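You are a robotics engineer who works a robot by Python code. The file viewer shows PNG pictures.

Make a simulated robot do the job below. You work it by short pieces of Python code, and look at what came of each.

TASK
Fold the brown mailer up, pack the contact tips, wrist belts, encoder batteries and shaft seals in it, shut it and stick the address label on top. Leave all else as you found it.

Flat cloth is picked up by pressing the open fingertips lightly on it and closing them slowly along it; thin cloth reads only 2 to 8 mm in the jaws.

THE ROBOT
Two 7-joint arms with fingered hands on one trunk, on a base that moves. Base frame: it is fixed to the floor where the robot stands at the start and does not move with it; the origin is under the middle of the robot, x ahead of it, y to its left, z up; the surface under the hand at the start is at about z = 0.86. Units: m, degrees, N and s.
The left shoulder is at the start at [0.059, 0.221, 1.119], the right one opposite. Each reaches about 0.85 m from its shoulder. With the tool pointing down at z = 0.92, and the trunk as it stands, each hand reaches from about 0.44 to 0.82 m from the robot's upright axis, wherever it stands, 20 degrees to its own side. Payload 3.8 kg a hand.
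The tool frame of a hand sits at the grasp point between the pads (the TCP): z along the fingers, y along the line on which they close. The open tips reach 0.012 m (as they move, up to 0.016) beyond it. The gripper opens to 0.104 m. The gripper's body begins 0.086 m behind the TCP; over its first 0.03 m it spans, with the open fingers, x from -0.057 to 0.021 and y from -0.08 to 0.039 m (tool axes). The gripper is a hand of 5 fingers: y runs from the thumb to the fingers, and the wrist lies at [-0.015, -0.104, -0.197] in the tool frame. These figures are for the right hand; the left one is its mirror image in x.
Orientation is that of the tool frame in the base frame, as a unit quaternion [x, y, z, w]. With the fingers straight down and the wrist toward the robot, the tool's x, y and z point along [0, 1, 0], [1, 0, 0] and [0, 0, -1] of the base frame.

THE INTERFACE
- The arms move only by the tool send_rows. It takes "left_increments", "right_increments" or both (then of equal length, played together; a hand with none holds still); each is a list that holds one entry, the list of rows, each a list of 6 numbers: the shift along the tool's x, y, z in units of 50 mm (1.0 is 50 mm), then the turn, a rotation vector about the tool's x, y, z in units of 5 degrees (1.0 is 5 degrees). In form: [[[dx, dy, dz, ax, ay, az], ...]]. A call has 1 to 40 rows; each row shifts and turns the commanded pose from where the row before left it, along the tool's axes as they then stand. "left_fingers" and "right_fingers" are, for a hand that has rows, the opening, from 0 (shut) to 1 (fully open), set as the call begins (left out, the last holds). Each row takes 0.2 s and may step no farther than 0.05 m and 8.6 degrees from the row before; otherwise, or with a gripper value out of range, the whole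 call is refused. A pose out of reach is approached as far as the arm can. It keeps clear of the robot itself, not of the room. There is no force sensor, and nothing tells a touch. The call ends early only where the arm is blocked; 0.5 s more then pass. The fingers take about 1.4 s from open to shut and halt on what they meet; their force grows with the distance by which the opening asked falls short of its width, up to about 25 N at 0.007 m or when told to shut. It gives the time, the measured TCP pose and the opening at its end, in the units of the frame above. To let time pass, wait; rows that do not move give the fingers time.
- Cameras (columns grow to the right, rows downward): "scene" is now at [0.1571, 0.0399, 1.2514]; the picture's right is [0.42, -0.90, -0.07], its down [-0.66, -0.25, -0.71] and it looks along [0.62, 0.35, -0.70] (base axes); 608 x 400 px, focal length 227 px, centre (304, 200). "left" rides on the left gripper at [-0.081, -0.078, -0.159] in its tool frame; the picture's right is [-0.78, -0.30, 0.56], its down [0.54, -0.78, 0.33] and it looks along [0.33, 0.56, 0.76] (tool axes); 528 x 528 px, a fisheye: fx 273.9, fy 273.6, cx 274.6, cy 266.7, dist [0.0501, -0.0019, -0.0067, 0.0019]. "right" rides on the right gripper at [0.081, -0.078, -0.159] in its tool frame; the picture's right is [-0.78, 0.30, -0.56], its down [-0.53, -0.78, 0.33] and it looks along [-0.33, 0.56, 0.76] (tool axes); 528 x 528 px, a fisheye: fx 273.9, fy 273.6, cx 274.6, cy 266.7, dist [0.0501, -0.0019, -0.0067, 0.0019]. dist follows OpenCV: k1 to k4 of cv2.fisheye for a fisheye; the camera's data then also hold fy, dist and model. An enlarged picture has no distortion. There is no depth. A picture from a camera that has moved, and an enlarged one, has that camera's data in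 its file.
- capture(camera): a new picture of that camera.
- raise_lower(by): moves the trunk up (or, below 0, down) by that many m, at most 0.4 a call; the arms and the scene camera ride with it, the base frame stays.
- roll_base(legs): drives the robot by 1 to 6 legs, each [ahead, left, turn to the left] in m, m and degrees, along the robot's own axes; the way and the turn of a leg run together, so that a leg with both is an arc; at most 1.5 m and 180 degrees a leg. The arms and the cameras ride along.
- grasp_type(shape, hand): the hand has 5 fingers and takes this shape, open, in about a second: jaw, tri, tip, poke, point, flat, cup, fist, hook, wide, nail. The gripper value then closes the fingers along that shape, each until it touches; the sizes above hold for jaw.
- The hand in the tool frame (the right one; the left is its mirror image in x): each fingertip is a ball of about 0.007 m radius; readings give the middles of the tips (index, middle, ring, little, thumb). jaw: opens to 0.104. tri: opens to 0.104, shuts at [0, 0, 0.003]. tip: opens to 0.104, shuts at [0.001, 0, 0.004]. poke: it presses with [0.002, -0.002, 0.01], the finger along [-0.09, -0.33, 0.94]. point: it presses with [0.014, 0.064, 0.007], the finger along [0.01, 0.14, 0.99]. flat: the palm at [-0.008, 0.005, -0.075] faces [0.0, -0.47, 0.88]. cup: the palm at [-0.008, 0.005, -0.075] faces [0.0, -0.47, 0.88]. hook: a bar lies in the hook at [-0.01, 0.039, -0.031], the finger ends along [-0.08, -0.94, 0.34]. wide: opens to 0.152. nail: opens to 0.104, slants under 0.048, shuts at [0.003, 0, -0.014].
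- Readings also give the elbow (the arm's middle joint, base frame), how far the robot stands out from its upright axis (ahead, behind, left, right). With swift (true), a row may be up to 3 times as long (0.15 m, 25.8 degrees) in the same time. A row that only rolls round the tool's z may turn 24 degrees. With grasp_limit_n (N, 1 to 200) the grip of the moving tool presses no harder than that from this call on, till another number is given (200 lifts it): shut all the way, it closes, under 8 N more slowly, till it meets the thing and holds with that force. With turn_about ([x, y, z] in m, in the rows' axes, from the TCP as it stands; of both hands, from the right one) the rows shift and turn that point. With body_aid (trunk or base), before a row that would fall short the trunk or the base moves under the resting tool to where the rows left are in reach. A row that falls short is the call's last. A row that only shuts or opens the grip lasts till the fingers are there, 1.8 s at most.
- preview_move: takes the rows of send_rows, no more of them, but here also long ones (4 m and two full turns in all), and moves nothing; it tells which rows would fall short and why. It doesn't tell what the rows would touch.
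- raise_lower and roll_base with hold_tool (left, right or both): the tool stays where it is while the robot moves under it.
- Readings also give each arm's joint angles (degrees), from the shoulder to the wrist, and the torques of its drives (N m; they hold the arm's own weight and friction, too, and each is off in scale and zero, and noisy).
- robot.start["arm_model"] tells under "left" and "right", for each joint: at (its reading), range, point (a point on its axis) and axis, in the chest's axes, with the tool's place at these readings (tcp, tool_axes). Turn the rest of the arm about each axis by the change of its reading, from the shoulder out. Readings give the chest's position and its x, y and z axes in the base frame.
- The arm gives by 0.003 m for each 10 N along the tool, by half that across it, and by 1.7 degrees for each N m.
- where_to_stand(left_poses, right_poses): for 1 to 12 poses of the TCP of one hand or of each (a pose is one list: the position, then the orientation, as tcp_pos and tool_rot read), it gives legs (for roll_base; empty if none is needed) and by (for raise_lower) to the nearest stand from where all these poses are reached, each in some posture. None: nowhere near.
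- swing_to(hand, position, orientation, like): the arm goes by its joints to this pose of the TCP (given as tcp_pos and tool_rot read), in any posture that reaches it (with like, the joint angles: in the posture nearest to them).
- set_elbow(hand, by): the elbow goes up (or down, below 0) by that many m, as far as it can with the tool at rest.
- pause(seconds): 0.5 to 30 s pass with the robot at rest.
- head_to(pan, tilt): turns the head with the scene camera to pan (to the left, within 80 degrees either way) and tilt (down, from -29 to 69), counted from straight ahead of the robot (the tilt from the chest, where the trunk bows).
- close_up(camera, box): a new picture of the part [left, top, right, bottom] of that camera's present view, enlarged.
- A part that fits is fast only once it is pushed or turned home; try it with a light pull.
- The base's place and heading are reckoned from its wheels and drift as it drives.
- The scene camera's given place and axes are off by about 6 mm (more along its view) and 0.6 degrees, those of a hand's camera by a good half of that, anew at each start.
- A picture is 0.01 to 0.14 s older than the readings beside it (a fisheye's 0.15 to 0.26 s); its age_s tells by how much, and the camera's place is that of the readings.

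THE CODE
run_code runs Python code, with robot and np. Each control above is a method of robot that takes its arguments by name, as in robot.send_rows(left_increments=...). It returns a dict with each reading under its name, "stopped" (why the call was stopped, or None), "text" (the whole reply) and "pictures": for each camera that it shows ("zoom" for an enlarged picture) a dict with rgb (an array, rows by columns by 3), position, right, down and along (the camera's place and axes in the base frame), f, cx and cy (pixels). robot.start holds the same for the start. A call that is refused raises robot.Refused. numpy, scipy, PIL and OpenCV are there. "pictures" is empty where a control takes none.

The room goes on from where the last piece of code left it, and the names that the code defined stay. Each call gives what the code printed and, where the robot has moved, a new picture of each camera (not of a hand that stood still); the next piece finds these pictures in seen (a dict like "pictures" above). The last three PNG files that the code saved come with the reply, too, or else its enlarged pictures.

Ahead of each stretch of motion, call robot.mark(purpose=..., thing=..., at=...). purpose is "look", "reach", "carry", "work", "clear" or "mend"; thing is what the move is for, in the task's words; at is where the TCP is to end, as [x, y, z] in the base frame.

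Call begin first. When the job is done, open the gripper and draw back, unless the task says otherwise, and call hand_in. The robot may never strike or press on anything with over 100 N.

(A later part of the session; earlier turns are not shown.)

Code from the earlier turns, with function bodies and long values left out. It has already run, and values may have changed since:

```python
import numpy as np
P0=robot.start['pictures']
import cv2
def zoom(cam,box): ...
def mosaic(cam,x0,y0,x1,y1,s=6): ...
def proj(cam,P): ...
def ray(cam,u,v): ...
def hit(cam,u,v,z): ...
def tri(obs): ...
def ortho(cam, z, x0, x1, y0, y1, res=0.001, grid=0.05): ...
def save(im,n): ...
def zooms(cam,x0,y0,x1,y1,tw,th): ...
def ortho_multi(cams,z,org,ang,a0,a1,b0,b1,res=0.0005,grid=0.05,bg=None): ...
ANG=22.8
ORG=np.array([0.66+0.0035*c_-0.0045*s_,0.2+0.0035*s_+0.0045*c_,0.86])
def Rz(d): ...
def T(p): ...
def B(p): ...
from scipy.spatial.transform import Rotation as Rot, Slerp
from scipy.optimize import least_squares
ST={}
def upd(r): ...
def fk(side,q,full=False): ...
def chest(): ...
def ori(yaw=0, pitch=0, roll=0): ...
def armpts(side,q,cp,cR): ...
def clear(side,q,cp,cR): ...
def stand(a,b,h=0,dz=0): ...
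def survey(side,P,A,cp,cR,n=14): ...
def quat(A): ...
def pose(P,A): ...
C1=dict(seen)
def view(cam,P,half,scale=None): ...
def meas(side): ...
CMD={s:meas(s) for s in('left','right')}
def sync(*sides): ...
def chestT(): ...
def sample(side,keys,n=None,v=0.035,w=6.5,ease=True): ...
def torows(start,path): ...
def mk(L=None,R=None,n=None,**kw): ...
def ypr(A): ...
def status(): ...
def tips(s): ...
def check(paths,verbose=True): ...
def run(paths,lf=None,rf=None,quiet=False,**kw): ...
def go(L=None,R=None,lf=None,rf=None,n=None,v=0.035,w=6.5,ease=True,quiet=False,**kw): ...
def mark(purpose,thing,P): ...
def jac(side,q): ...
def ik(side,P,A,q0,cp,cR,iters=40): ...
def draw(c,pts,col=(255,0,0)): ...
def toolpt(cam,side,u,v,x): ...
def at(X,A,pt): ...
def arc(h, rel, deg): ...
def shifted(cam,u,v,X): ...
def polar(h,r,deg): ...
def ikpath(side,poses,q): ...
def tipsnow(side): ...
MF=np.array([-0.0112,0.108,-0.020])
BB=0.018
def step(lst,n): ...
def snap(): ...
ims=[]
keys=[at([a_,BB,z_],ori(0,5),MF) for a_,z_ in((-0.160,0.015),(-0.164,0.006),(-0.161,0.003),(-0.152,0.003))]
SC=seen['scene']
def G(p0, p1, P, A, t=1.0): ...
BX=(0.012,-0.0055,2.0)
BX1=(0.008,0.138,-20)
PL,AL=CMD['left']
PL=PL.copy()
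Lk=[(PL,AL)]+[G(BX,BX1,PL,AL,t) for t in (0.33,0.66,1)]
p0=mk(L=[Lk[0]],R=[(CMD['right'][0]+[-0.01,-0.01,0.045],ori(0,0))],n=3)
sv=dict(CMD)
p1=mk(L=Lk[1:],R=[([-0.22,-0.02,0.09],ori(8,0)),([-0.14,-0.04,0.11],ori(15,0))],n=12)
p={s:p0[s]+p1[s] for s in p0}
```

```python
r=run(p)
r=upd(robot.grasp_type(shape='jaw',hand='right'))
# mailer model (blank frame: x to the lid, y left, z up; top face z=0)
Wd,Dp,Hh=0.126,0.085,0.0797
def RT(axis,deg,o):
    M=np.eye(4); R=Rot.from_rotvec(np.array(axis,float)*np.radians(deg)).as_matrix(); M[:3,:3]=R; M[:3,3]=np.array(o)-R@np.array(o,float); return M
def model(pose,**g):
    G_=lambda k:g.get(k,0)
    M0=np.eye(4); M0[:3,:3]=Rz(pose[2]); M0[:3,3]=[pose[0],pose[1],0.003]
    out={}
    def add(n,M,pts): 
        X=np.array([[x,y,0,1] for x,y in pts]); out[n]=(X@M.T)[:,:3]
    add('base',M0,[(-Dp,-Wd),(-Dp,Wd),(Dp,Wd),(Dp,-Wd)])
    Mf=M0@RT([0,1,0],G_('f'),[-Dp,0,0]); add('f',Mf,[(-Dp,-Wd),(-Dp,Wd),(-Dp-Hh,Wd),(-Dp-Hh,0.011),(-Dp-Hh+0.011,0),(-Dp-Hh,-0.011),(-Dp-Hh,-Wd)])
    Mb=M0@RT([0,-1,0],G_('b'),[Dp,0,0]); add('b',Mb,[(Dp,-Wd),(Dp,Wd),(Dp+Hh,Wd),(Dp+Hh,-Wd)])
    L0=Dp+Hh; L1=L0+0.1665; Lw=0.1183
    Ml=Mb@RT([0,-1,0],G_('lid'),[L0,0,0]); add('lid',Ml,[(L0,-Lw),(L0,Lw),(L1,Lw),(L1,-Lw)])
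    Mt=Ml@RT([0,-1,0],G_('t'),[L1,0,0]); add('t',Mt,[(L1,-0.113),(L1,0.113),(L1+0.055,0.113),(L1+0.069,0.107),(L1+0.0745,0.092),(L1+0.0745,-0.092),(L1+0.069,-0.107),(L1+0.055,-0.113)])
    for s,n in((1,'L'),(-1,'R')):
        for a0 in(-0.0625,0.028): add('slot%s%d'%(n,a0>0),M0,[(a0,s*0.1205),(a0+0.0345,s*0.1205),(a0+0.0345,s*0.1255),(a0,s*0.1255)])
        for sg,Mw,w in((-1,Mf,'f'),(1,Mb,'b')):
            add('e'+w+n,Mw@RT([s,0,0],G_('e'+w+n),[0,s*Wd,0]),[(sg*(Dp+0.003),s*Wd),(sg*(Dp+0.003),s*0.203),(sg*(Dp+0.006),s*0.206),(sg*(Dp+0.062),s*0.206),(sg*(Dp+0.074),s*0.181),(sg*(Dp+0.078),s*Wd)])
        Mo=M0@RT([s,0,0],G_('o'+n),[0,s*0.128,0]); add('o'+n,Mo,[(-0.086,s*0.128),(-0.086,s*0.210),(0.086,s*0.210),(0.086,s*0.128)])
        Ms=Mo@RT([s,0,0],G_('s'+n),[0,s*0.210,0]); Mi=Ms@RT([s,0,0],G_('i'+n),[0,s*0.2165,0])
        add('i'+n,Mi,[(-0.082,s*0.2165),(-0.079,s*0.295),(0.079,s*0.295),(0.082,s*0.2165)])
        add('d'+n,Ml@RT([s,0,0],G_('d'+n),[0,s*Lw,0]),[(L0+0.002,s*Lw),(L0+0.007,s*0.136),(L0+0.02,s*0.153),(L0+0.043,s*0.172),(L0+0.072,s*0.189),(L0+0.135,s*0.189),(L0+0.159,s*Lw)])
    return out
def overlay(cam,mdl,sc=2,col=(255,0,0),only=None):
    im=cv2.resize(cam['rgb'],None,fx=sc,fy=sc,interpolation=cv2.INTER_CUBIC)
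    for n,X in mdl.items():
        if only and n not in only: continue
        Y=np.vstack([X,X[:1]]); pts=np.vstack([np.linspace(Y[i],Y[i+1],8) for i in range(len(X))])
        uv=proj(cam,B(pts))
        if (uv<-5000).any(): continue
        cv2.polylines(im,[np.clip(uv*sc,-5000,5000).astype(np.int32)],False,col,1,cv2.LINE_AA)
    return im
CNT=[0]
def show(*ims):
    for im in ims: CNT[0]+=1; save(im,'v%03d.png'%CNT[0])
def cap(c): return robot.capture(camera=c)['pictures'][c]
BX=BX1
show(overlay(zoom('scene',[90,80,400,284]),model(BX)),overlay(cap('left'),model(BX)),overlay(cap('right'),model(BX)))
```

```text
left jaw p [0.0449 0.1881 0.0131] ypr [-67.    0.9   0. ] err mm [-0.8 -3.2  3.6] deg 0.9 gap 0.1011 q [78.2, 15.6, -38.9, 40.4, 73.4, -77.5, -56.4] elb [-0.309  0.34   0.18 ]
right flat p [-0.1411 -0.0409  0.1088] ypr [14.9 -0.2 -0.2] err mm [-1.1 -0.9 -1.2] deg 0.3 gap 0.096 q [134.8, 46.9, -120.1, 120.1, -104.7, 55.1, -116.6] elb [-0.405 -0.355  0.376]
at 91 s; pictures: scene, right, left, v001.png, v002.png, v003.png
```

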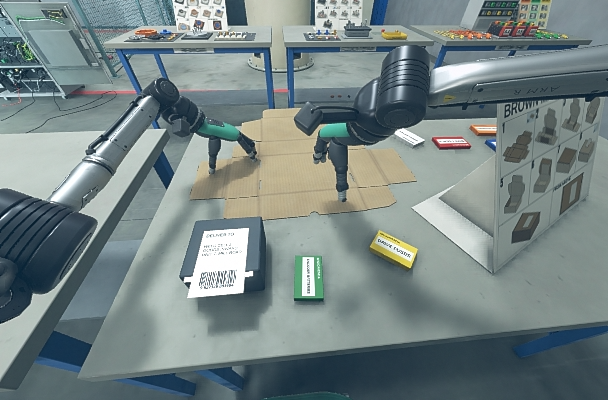

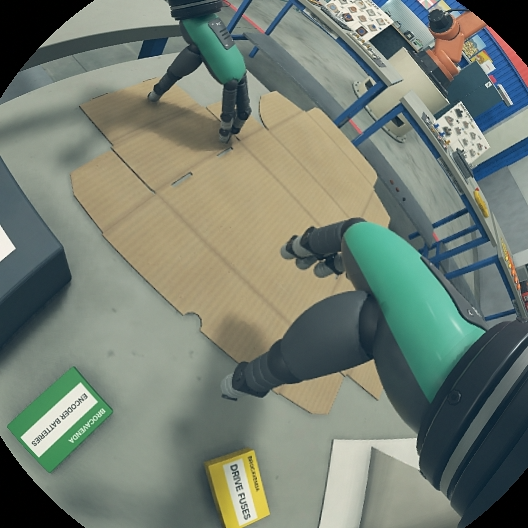

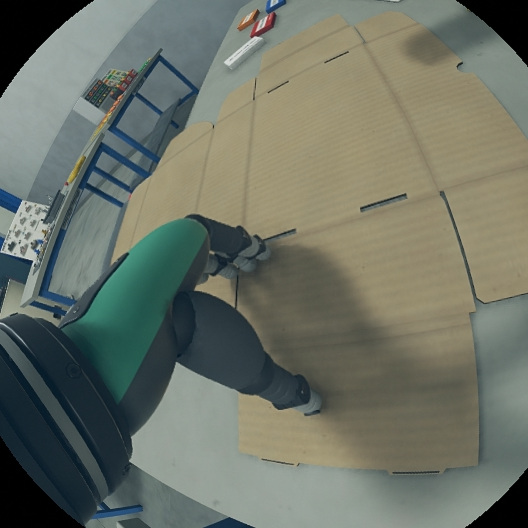

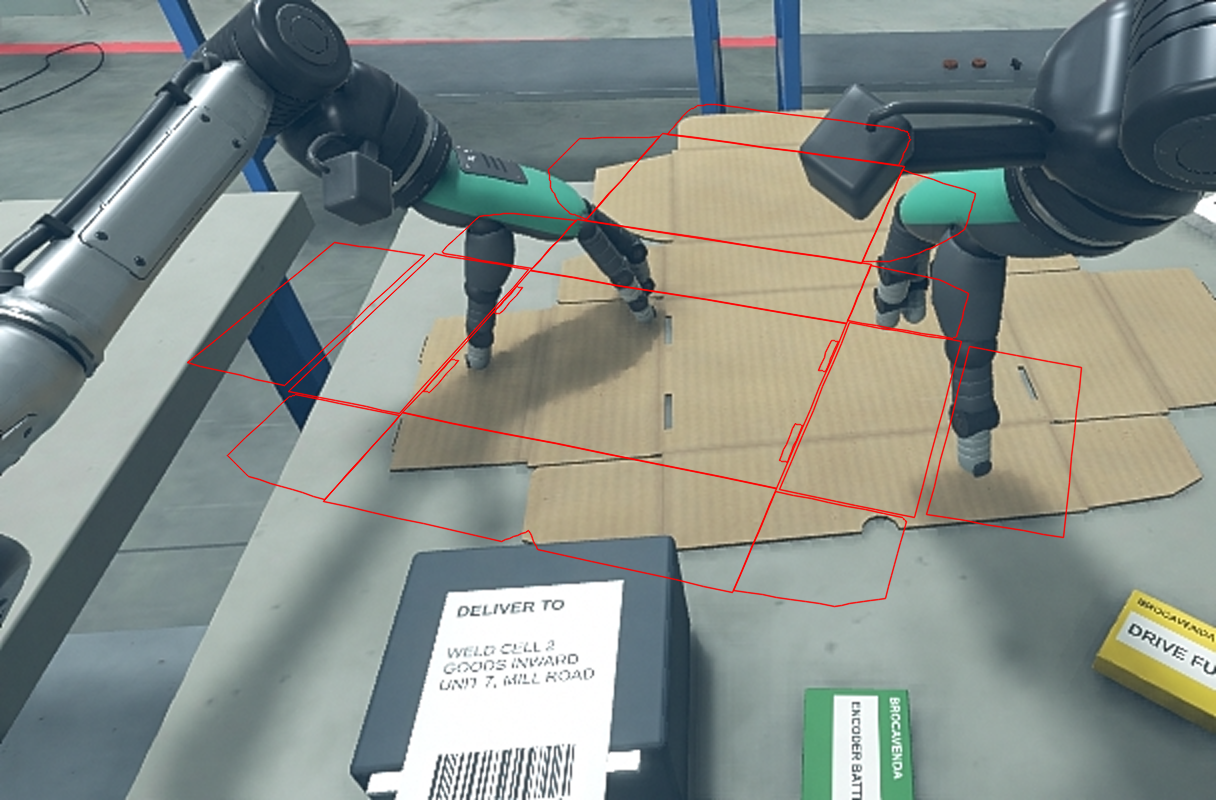

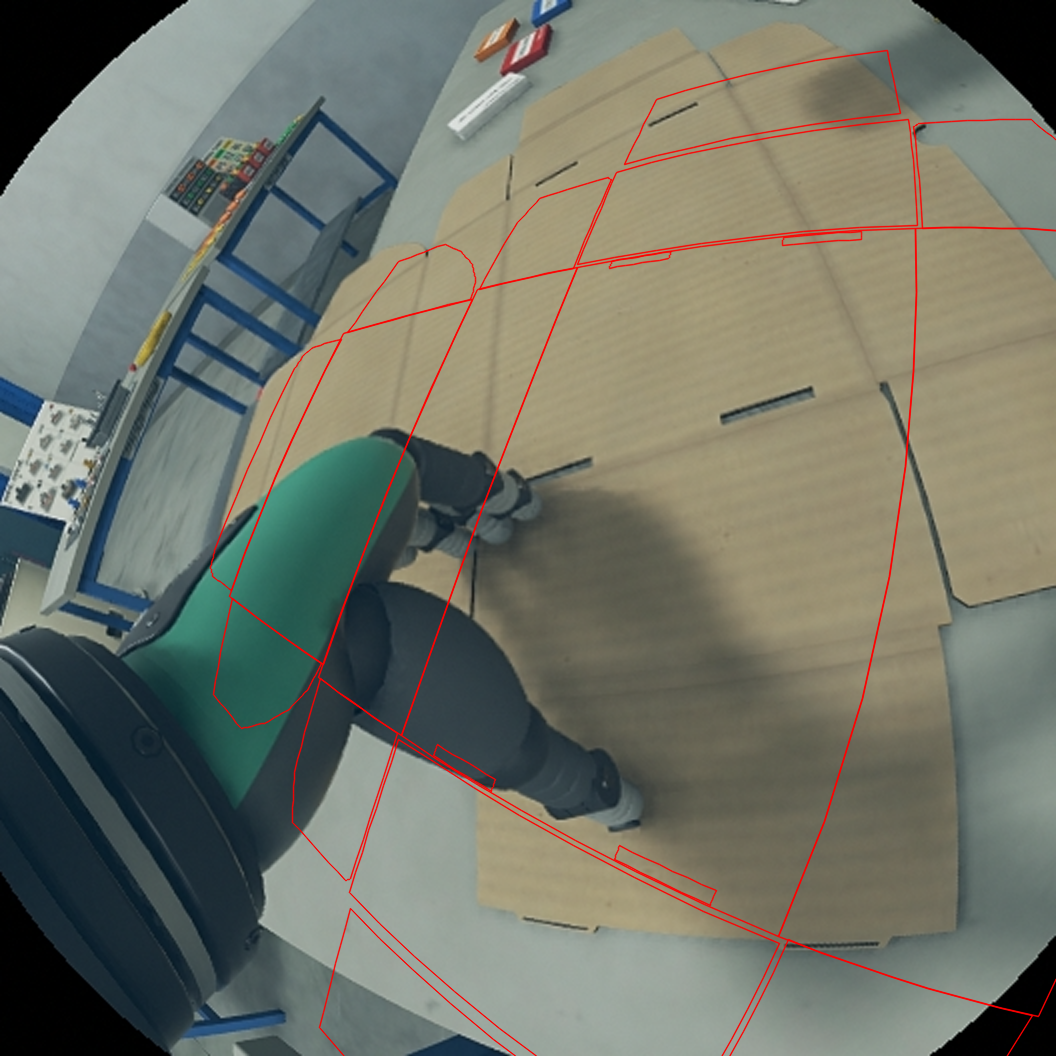

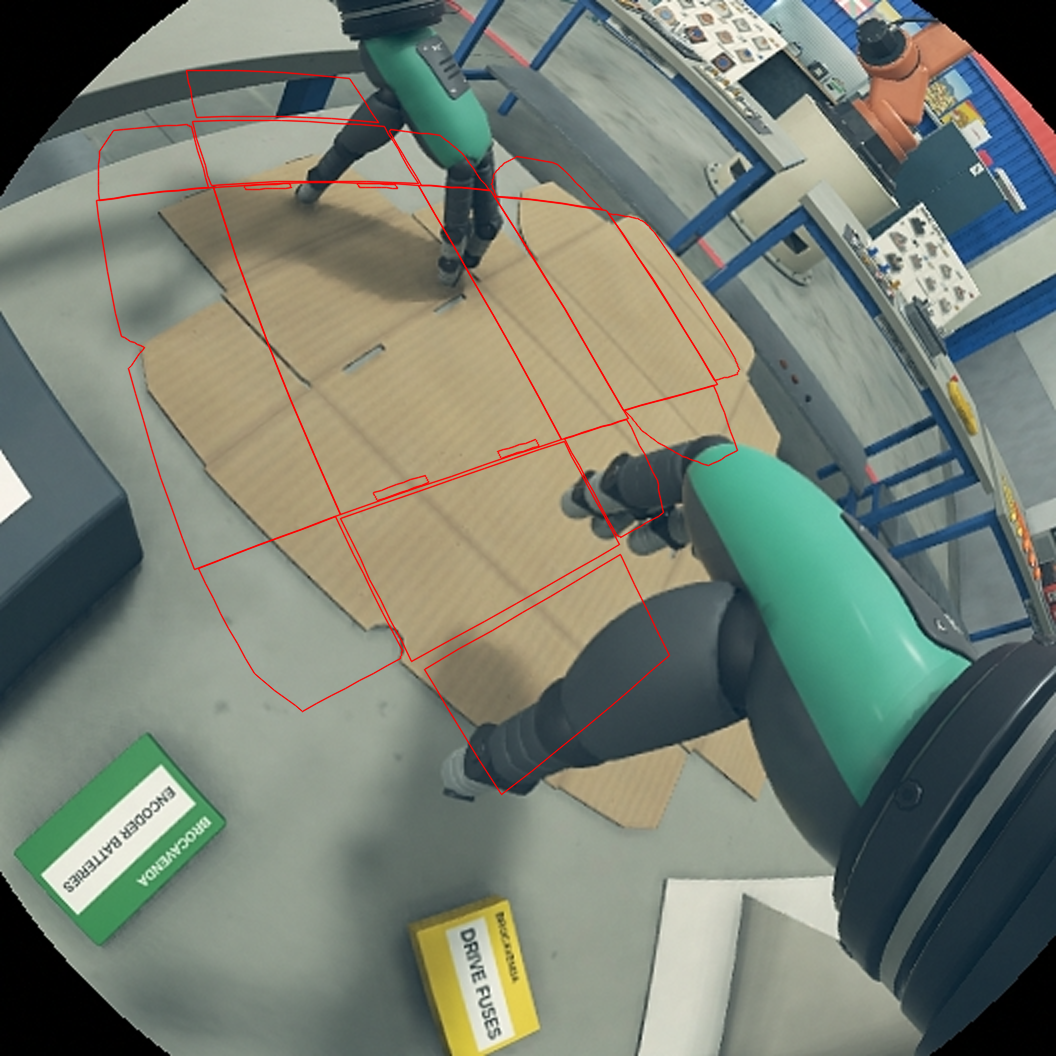

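```python
BX=(0.012,-0.0055,2.0)
from matplotlib.path import Path as MPath
```

```text
Traceback (most recent call last):
  File "code49", line 2, in <module>
    from matplotlib.path import Path as MPath
ModuleNotFoundError: No module named 'matplotlib'
at 91 s; pictures: none, as the robot has not moved
```

```python
BX=(0.012,-0.0055,2.0)
from scipy.optimize import minimize_scalar
md=model((0,0,0)); SP=[]
for x in np.arange(-0.16,0.41,0.02):
    for y in np.arange(-0.29,0.3,0.02):
        if any(cv2.pointPolygonTest(np.float32(X[:,:2]),(float(x),float(y)),False)>=0 for n,X in md.items() if not n.startswith('slot')): SP.append((x,y))
SP=np.array(SP); print(len(SP),SP.mean(0))
def R2(d): return Rz(d)[:2,:2]
def simpush(pose,crel,pts):
    pose=np.array(pose,float); c=pose[:2]+R2(pose[2])@crel; log=[]
    for tgt in pts:
        n=int(np.linalg.norm(tgt-c)/0.005)+1; d=(np.array(tgt)-c)/n
        for i in range(n):
            X=pose[:2]+SP@R2(pose[2]).T; X=np.c_[np.minimum(X[:,0],0.29),np.minimum(X[:,1],0.35)]; rr=X-c; perp=np.c_[-rr[:,1],rr[:,0]]
            w=minimize_scalar(lambda w:np.linalg.norm(d+w*perp,axis=1).sum(),bounds=(-0.1,0.1),method='bounded',options={'xatol':1e-6}).x
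            v=d+w*perp; F=(v/np.linalg.norm(v,axis=1)[:,None]).sum(0)
            c=c+d; pose[2]+=np.degrees(w); pose[:2]=c-R2(pose[2])@crel
        log.append((np.round(pose,3),round(np.degrees(np.arctan2(F[1],F[0]))-pose[2],0)))
    return log
crel=np.array([-0.094,-0.212]); print(np.array(BX[:2])+R2(2)@crel)
for pts in ([[-0.10,-0.15],[-0.125,-0.08],[-0.145,-0.01]],[[-0.09,-0.15],[-0.11,-0.08],[-0.135,-0.01],[-0.14,0.01]],[[-0.11,-0.15],[-0.14,-0.08],[-0.16,-0.01]]):
    lg=simpush(BX,crel,np.array(pts)); print(lg); m_=model(lg[-1][0]); print(m_['efL'][2:5,:2].round(3).tolist(),m_['iL'][1,:2],m_['f'][-1,:2],m_['efR'][4,:2])
show(overlay(cap('left'),model(BX)),overlay(cap('right'),model(BX)))
```

```text
592 [0.0843 0.    ]
[-0.0745 -0.2207]
[(array([ 0.023,  0.046, -8.25 ]), np.float64(85.0)), (array([  0.031,   0.091, -18.445]), np.float64(110.0)), (array([  0.039,   0.132, -28.43 ]), np.float64(128.0))]
[[0.057, 0.356], [0.008, 0.383], [-0.015, 0.367]] [0.11  0.429] [-0.1658  0.0996] [-0.187   0.0485]
[(array([ 0.031,  0.048, -7.425]), np.float64(72.0)), (array([  0.044,   0.094, -17.618]), np.float64(97.0)), (array([  0.047,   0.133, -27.964]), np.float64(136.0)), (array([  0.049,   0.144, -30.822]), np.float64(129.0))]
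[[0.076, 0.368], [0.028, 0.396], [0.005, 0.381]] [0.1323 0.4378] [-0.157   0.1202] [-0.1803  0.07  ]
[(array([ 0.015,  0.045, -8.736]), np.float64(103.0)), (array([  0.018,   0.09 , -19.049]), np.float64(122.0)), (array([  0.025,   0.13 , -28.911]), np.float64(129.0))]
[[0.045, 0.354], [-0.004, 0.381], [-0.027, 0.365]] [0.0985 0.4264] [-0.1801  0.0993] [-0.2017  0.0484]
at 91 s; pictures: v004.png, v005.png
```

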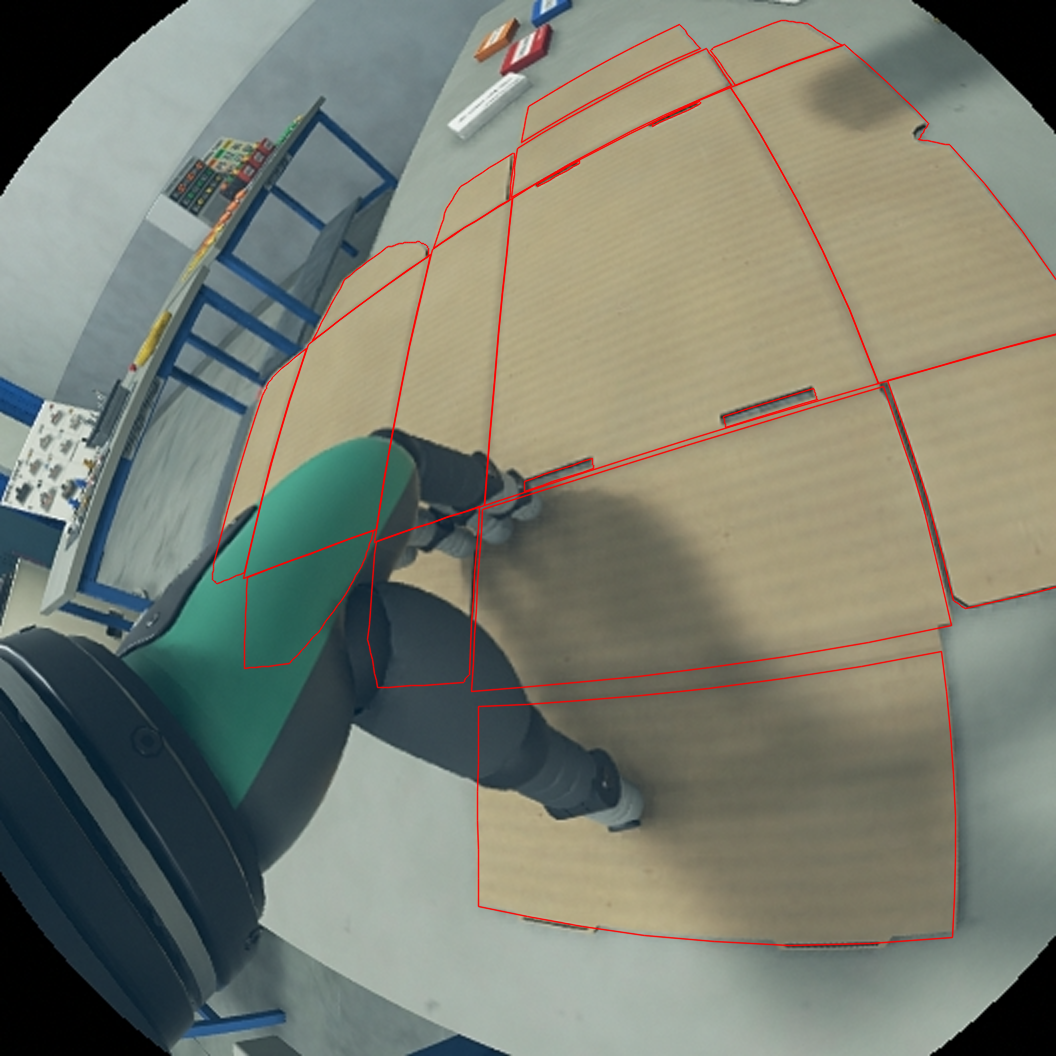

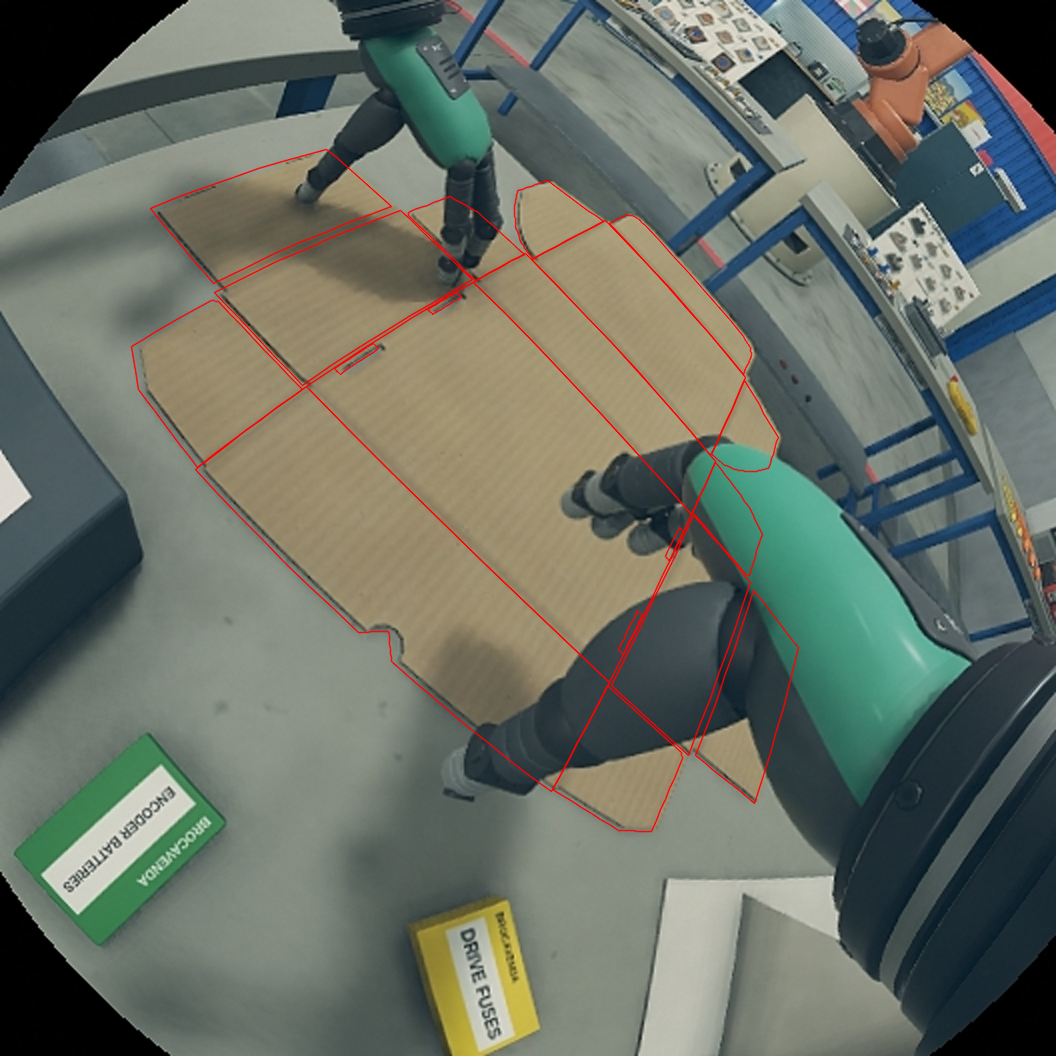

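```python
JI=np.array([0.0063,0.0585,0.003])
Ap=ori(-30,-15,-10)
print(simpush(BX,crel,np.array([[-0.088,-0.15],[-0.104,-0.08],[-0.122,-0.01]])))
Lk=[([0.04,0.195,0.05],None),([-0.06,0.33,0.10],ori(-40,0)),([-0.12,0.42,0.07],ori(-28,0))]
Rk=[at([-0.085,-0.16,0.07],ori(-15,-10,-6),JI),at([-0.086,-0.232,0.025],Ap,JI),at([-0.086,-0.230,0.0062],Ap,JI)]
p=mk(L=Lk,R=Rk,n=14); check(p)
print(meas('right'),ST['right_joint angles'])
```

```text
[(array([ 0.032,  0.049, -7.212]), np.float64(70.0)), (array([  0.049,   0.094, -17.305]), np.float64(89.0)), (array([  0.059,   0.135, -27.468]), np.float64(120.0))]
left rows 14 board,zmin,err,aerr [0.474 0.065 0.    0.007] q end [ 33.  71. -11. 104.  81. -70. -10.]
right rows 14 board,zmin,err,aerr [0.033 0.061 0.    0.001] q end [ 130.   48. -131.  106.  -99.   75.  -98.]
arm-arm 0.206
['every row is in reach', 'left fingertips at the last pose, as now bent (base frame): [[0.445, 0.534, 0.928], [0.447, 0.551, 0.927], [0.449, 0.568, 0.93], [0.448, 0.583, 0.95], [0.328, 0.551, 0.929]]', 'right fingertips at the last pose, as now bent (base frame): [[0.672, -0.04, 0.866], [0.67, -0.057, 0.868], [0.669, -0.073, 0.875], [0.672, -0.086, 0.898], [0.559, -0.021, 0.897]]']
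(array([-0.1413, -0.0408,  0.1087]), array([[-0.2587,  0.966 , -0.0017],
       [ 0.966 ,  0.2587, -0.0041],
       [-0.0036, -0.0027, -1.    ]])) [134.8, 46.9, -120.1, 120.1, -104.7, 55.1, -116.6]
at 91 s; pictures: scene
```

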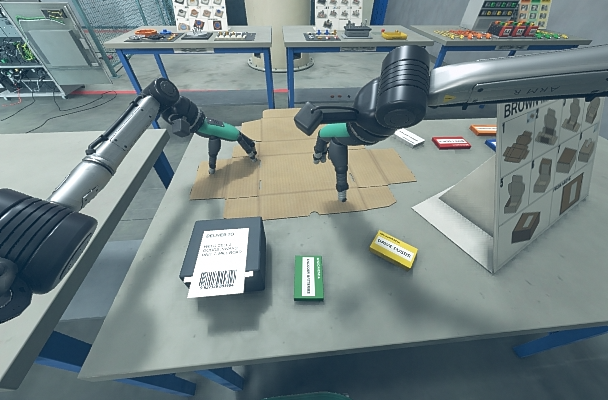

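```python
Ap=ori(-32,-15,-20)
Rk=[at([-0.085,-0.16,0.07],ori(-18,-10,-12),JI),at([-0.086,-0.231,0.025],Ap,JI),at([-0.086,-0.229,0.0065],Ap,JI)]
p=mk(L=Lk,R=Rk,n=14); check(p)
mark('reach','edge of the brown mailer',Rk[-1][0])
r=run(p); print(tips('right')[:3])
mark('carry','brown mailer',at([-0.088,-0.15,0.0062],Ap,JI)[0])
r=go(R=[at([-0.085,-0.21,0.0062],Ap,JI),at([-0.088,-0.15,0.0062],Ap,JI)],n=5); print(tips('right')[:1])
BX=(0.032,0.049,-7.2)
show(overlay(cap('right'),model(BX)),overlay(cap('left'),model(BX)))
```

```text
left rows 14 board,zmin,err,aerr [0.474 0.065 0.    0.007] q end [ 33.  71. -11. 104.  81. -70. -10.]
right rows 14 board,zmin,err,aerr [0.047 0.061 0.    0.001] q end [ 128.   38. -132.   99.  -95.   82.  -97.]
arm-arm 0.194
['every row is in reach', 'left fingertips at the last pose, as now bent (base frame): [[0.445, 0.534, 0.928], [0.447, 0.551, 0.927], [0.449, 0.568, 0.93], [0.448, 0.583, 0.95], [0.328, 0.551, 0.929]]', 'right fingertips at the last pose, as now bent (base frame): [[0.671, -0.04, 0.866], [0.669, -0.056, 0.871], [0.668, -0.071, 0.881], [0.671, -0.079, 0.905], [0.561, -0.012, 0.896]]']
left jaw p [-0.1203  0.4196  0.0707] ypr [-27.9  -0.2  -0. ] err mm [-0.3 -0.4  0.7] deg 0.2 gap 0.1019 q [34.1, 72.3, -13.0, 104.5, 82.7, -69.2, -9.0] elb [-0.515  0.557  0.185]
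right jaw p [-0.1326 -0.1991  0.0251] ypr [-32.2 -14.6 -20.1] err mm [ 0.6  0.2 -0.5] deg 0.4 gap 0.1037 q [124.2, 41.0, -125.6, 99.5, -99.2, 86.0, -97.2] elb [-0.366 -0.334  0.342]
[[-0.086  -0.2291  0.0073]
 [-0.0937 -0.2437  0.0107]
 [-0.0998 -0.2565  0.0211]]
left jaw p [-0.1199  0.4194  0.0705] ypr [-27.9  -0.2  -0.1] err mm [ 0.1 -0.6  0.5] deg 0.3 gap 0.1019 q [34.3, 72.2, -13.2, 104.5, 82.6, -69.4, -9.0] elb [-0.516  0.558  0.186]
right jaw p [-0.1339 -0.1181  0.0257] ypr [-32.3 -14.4 -20.2] err mm [1.2 2.1 0.4] deg 0.6 gap 0.101 q [121.0, 29.8, -120.8, 96.3, -95.4, 89.3, -89.7] elb [-0.337 -0.287  0.34 ]
[[-0.0862 -0.1482  0.008 ]]
at 96 s; pictures: scene, right, left, v006.png, v007.png
```

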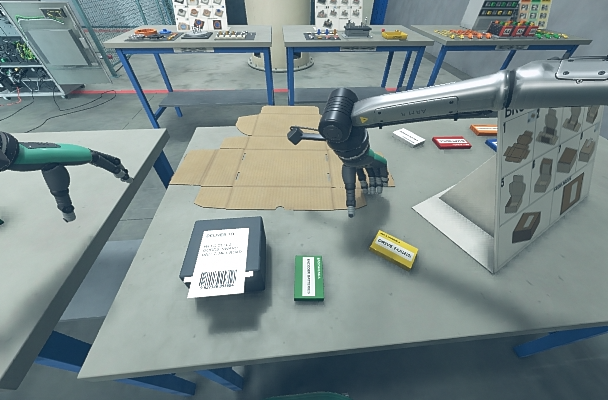

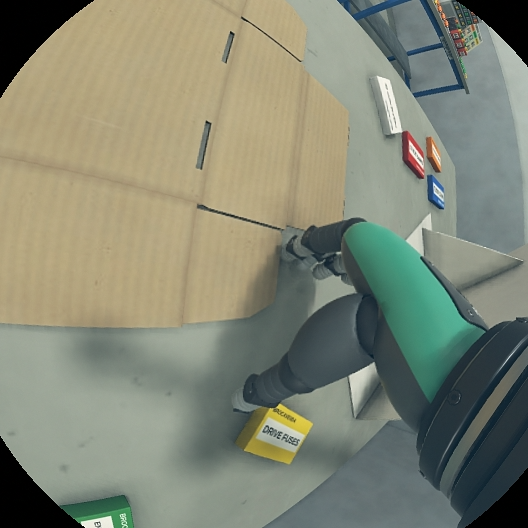

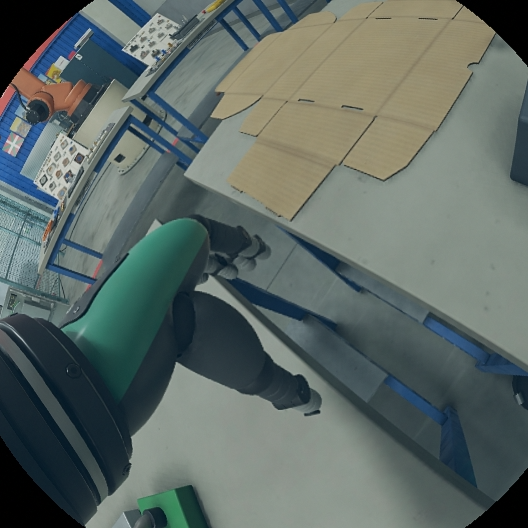

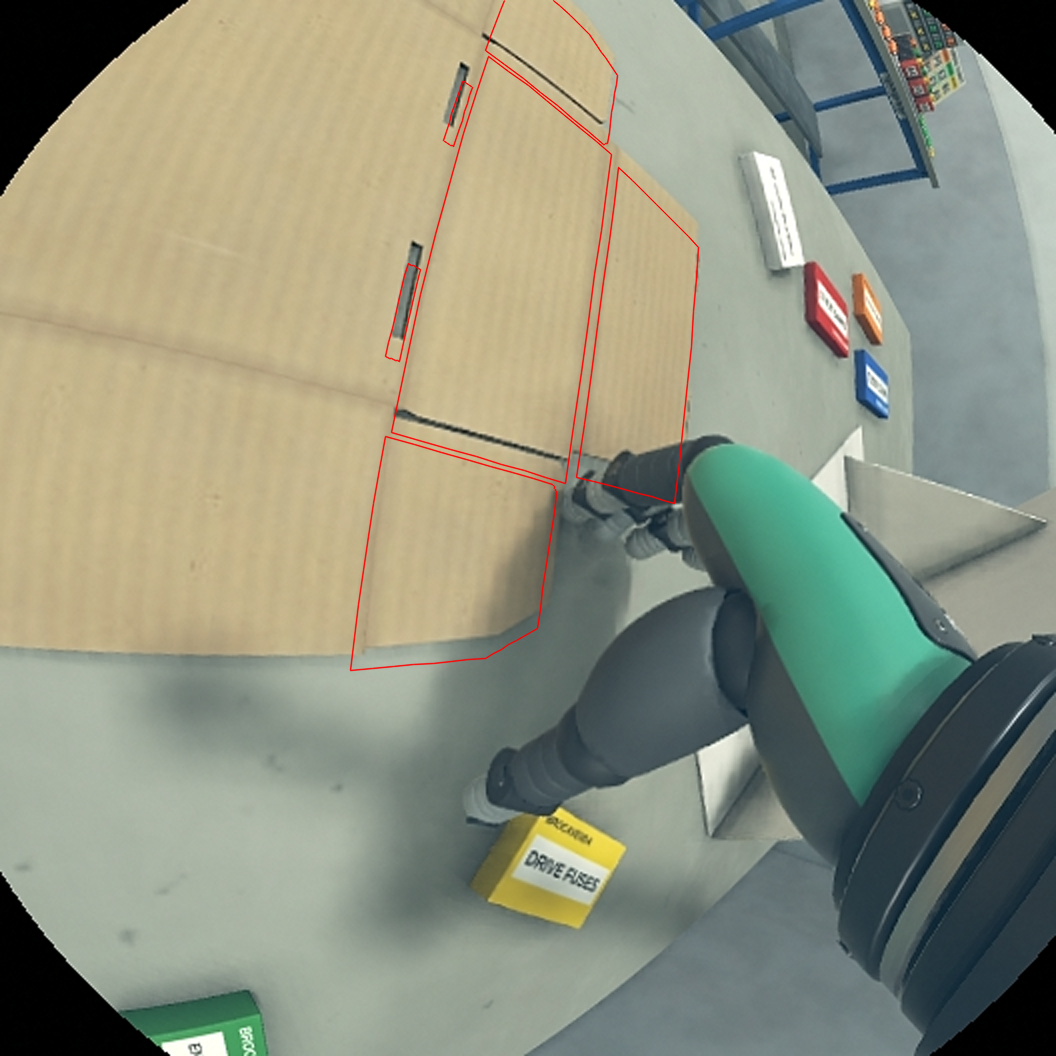

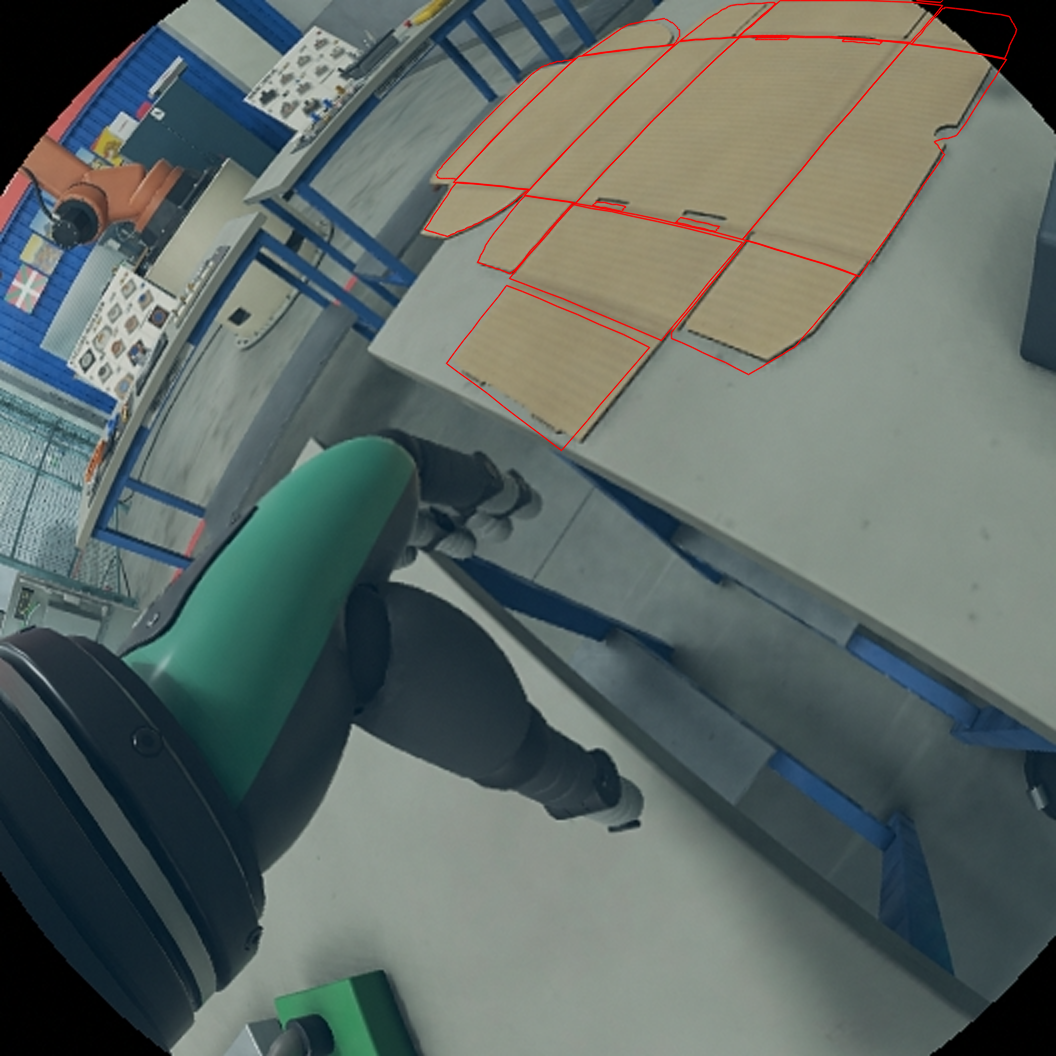

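```python
ZI=zoom('right',[365,65,465,215]); RI=cap('right')
mark('carry','brown mailer',at([-0.117,-0.005,0.0062],Ap,JI)[0])
r=go(R=[at([-0.100,-0.08,0.0062],Ap,JI),at([-0.117,-0.005,0.0062],Ap,JI)],n=8); print(tips('right')[:1])
r=upd(robot.grasp_type(shape='flat',hand='left'))
BX=(0.066,0.137,-27.5)
show(cv2.resize(ZI['rgb'],None,fx=2,fy=2),overlay(cap('right'),model(BX)),overlay(cap('left'),model(BX)))
```

```text
left jaw p [-0.1205  0.4193  0.0709] ypr [-27.9  -0.2  -0. ] err mm [-0.5 -0.7  0.9] deg 0.2 gap 0.1019 q [35.0, 72.7, -13.5, 104.6, 83.1, -69.4, -8.9] elb [-0.516  0.558  0.186]
right jaw p [-0.1627  0.0261  0.0263] ypr [-32.7 -13.8 -20.1] err mm [1.5 1.3 1. ] deg 1.2 gap 0.1014 q [118.0, 8.4, -114.8, 87.0, -88.0, 94.6, -78.5] elb [-0.304 -0.181  0.334]
[[-0.1147 -0.0059  0.0094]]
at 99 s; pictures: scene, right, left, v008.png, v009.png, v010.png
```

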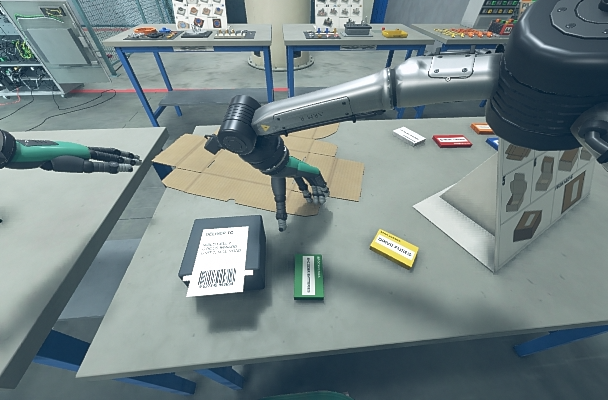

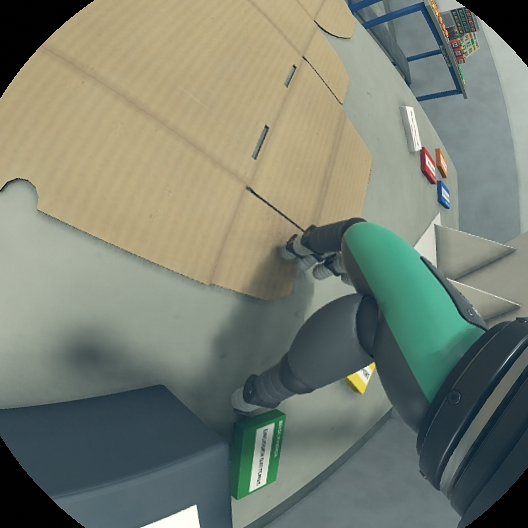

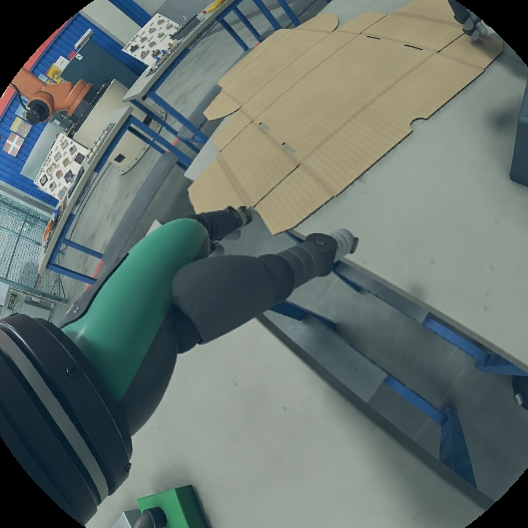

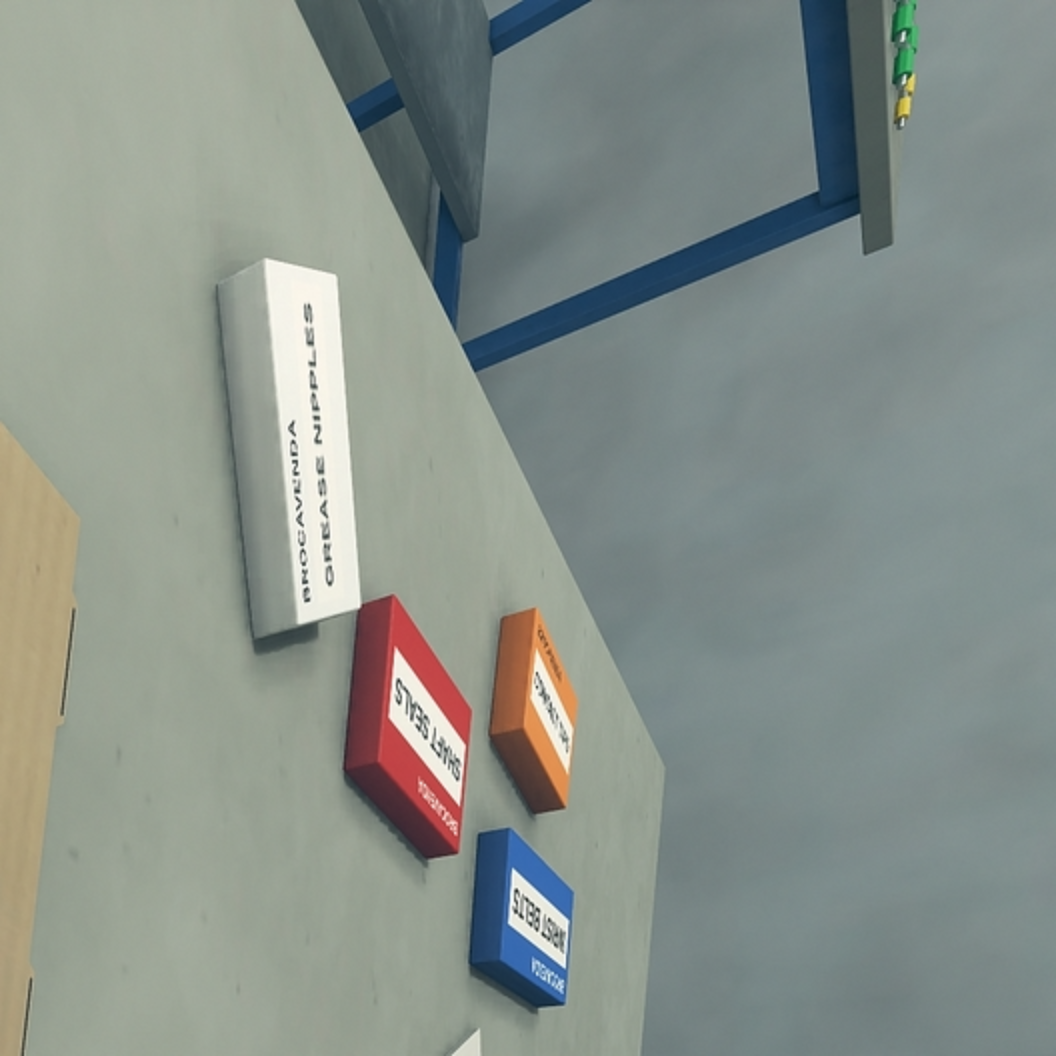

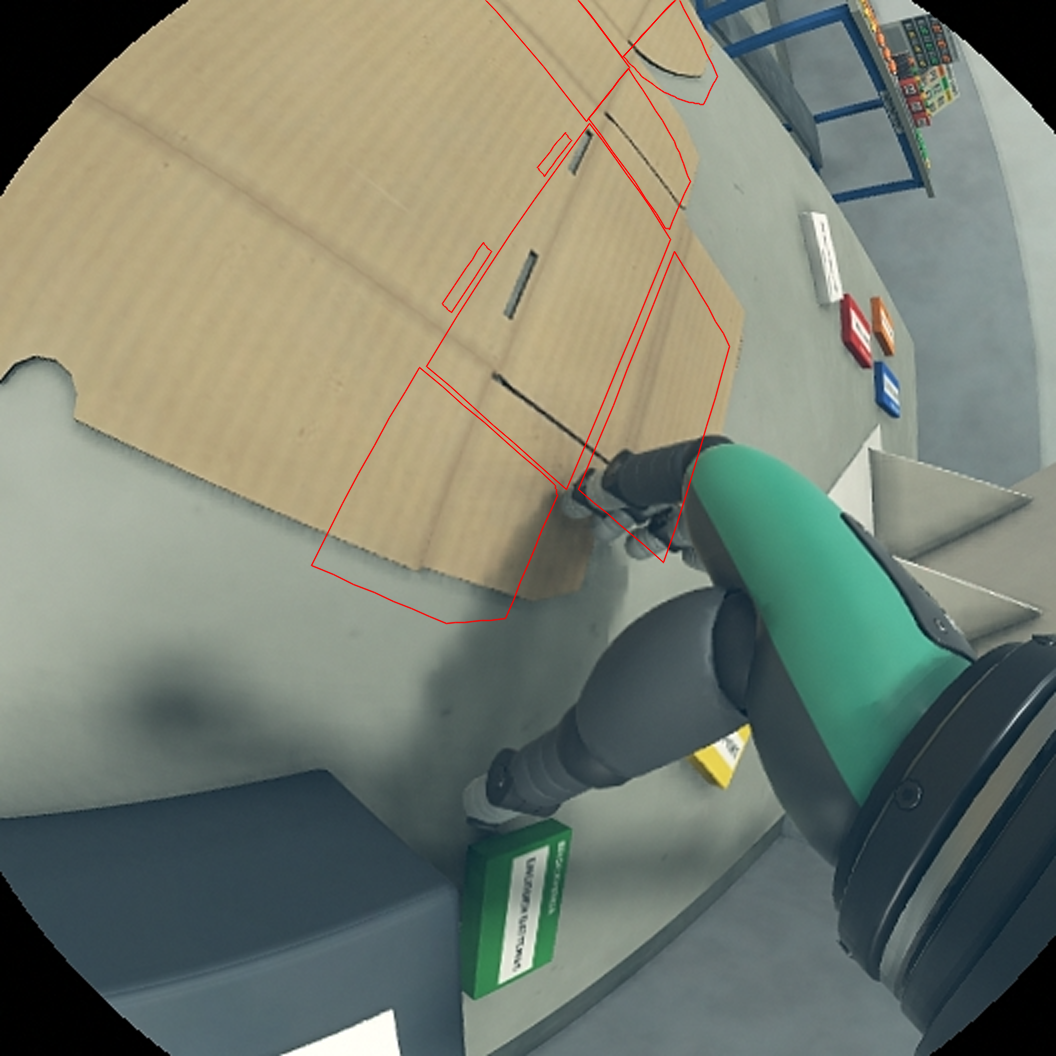

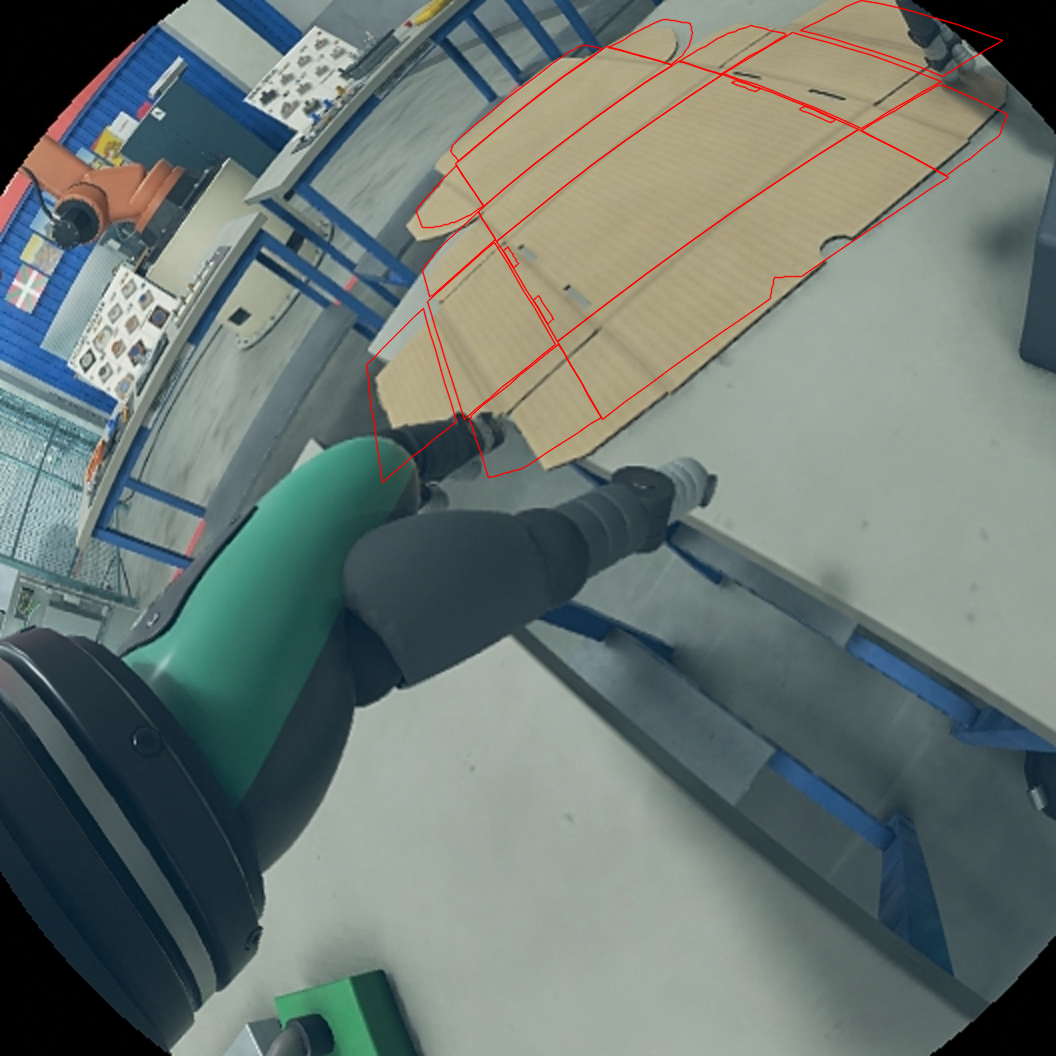

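```python
def fit(obs,pose,free=(),fixed={},fitpose=True):
    # obs: (cam,name,idx,u,v) ; free: dict of angles
    names=list(free); x0=(list(pose) if fitpose else [])+[free[k] for k in names]
    def un(x):
        ps=x[:3] if fitpose else pose; return ps,dict(fixed,**dict(zip(names,x[3:] if fitpose else x)))
    def f(x):
        ps,g=un(x); m_=model(ps,**g); out=[]
        for cam,n,i,u,v in obs:
            X=B(m_[n][i])-cam['position']; d=ray(cam,u,v); out.append(X-d*(X@d))
        return np.concatenate(out)*1000
    s=least_squares(f,x0,x_scale=([0.01,0.01,3] if fitpose else [])+[5]*len(names)); ps,g=un(s.x)
    print('pose',np.round(ps,4),{k:round(float(v),1) for k,v in g.items()},'res mm',np.round(np.linalg.norm(s.fun.reshape(-1,3),axis=1),1))
    return tuple(ps),g
cl,cr=seen['left'],seen['right']
BX,_=fit([(cl,'efL',3,545/2,467/2),(cl,'f',2,668/2,391/2),(cl,'f',3,822/2,251/2),(cl,'efL',0,598/2,330/2),(cr,'f',6,419/2,571/2),(cr,'f',5,75/2,419/2),(cr,'efR',0,495/2,378/2)],BX,{})
print(model(BX)['efL'],model(BX)['iL'])
z=zoom('left',[220,160,360,300]); show(overlay(z,model(BX)))
print(T(hit(cl,570/2,460/2,0.86)),T(hit(cl,1000/2,700/2,0.86)))
X,loc=tipsnow('left'); print(loc)
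```

```text
pose [  0.0594   0.1203 -20.6781] {} res mm [0.5 0.8 5.  2.9 1.1 2.  0.7]
[[ 0.0215  0.2693  0.003 ]
 [ 0.0487  0.3413  0.003 ]
 [ 0.047   0.3452  0.003 ]
 [-0.0054  0.365   0.003 ]
 [-0.0255  0.3458  0.003 ]
 [-0.0486  0.2958  0.003 ]] [[0.0591 0.3519 0.003 ]
 [0.0896 0.4242 0.003 ]
 [0.2375 0.3684 0.003 ]
 [0.2125 0.2939 0.003 ]]
[-0.0158  0.3536  0.    ] [-0.257   0.3504  0.    ]
[[-0.0119  0.0913 -0.02  ]
 [ 0.0092  0.1024 -0.018 ]
 [ 0.0316  0.0953 -0.023 ]
 [ 0.0536  0.0723 -0.034 ]
 [-0.0487  0.0514 -0.045 ]]
at 99 s; pictures: scene, v011.png
```

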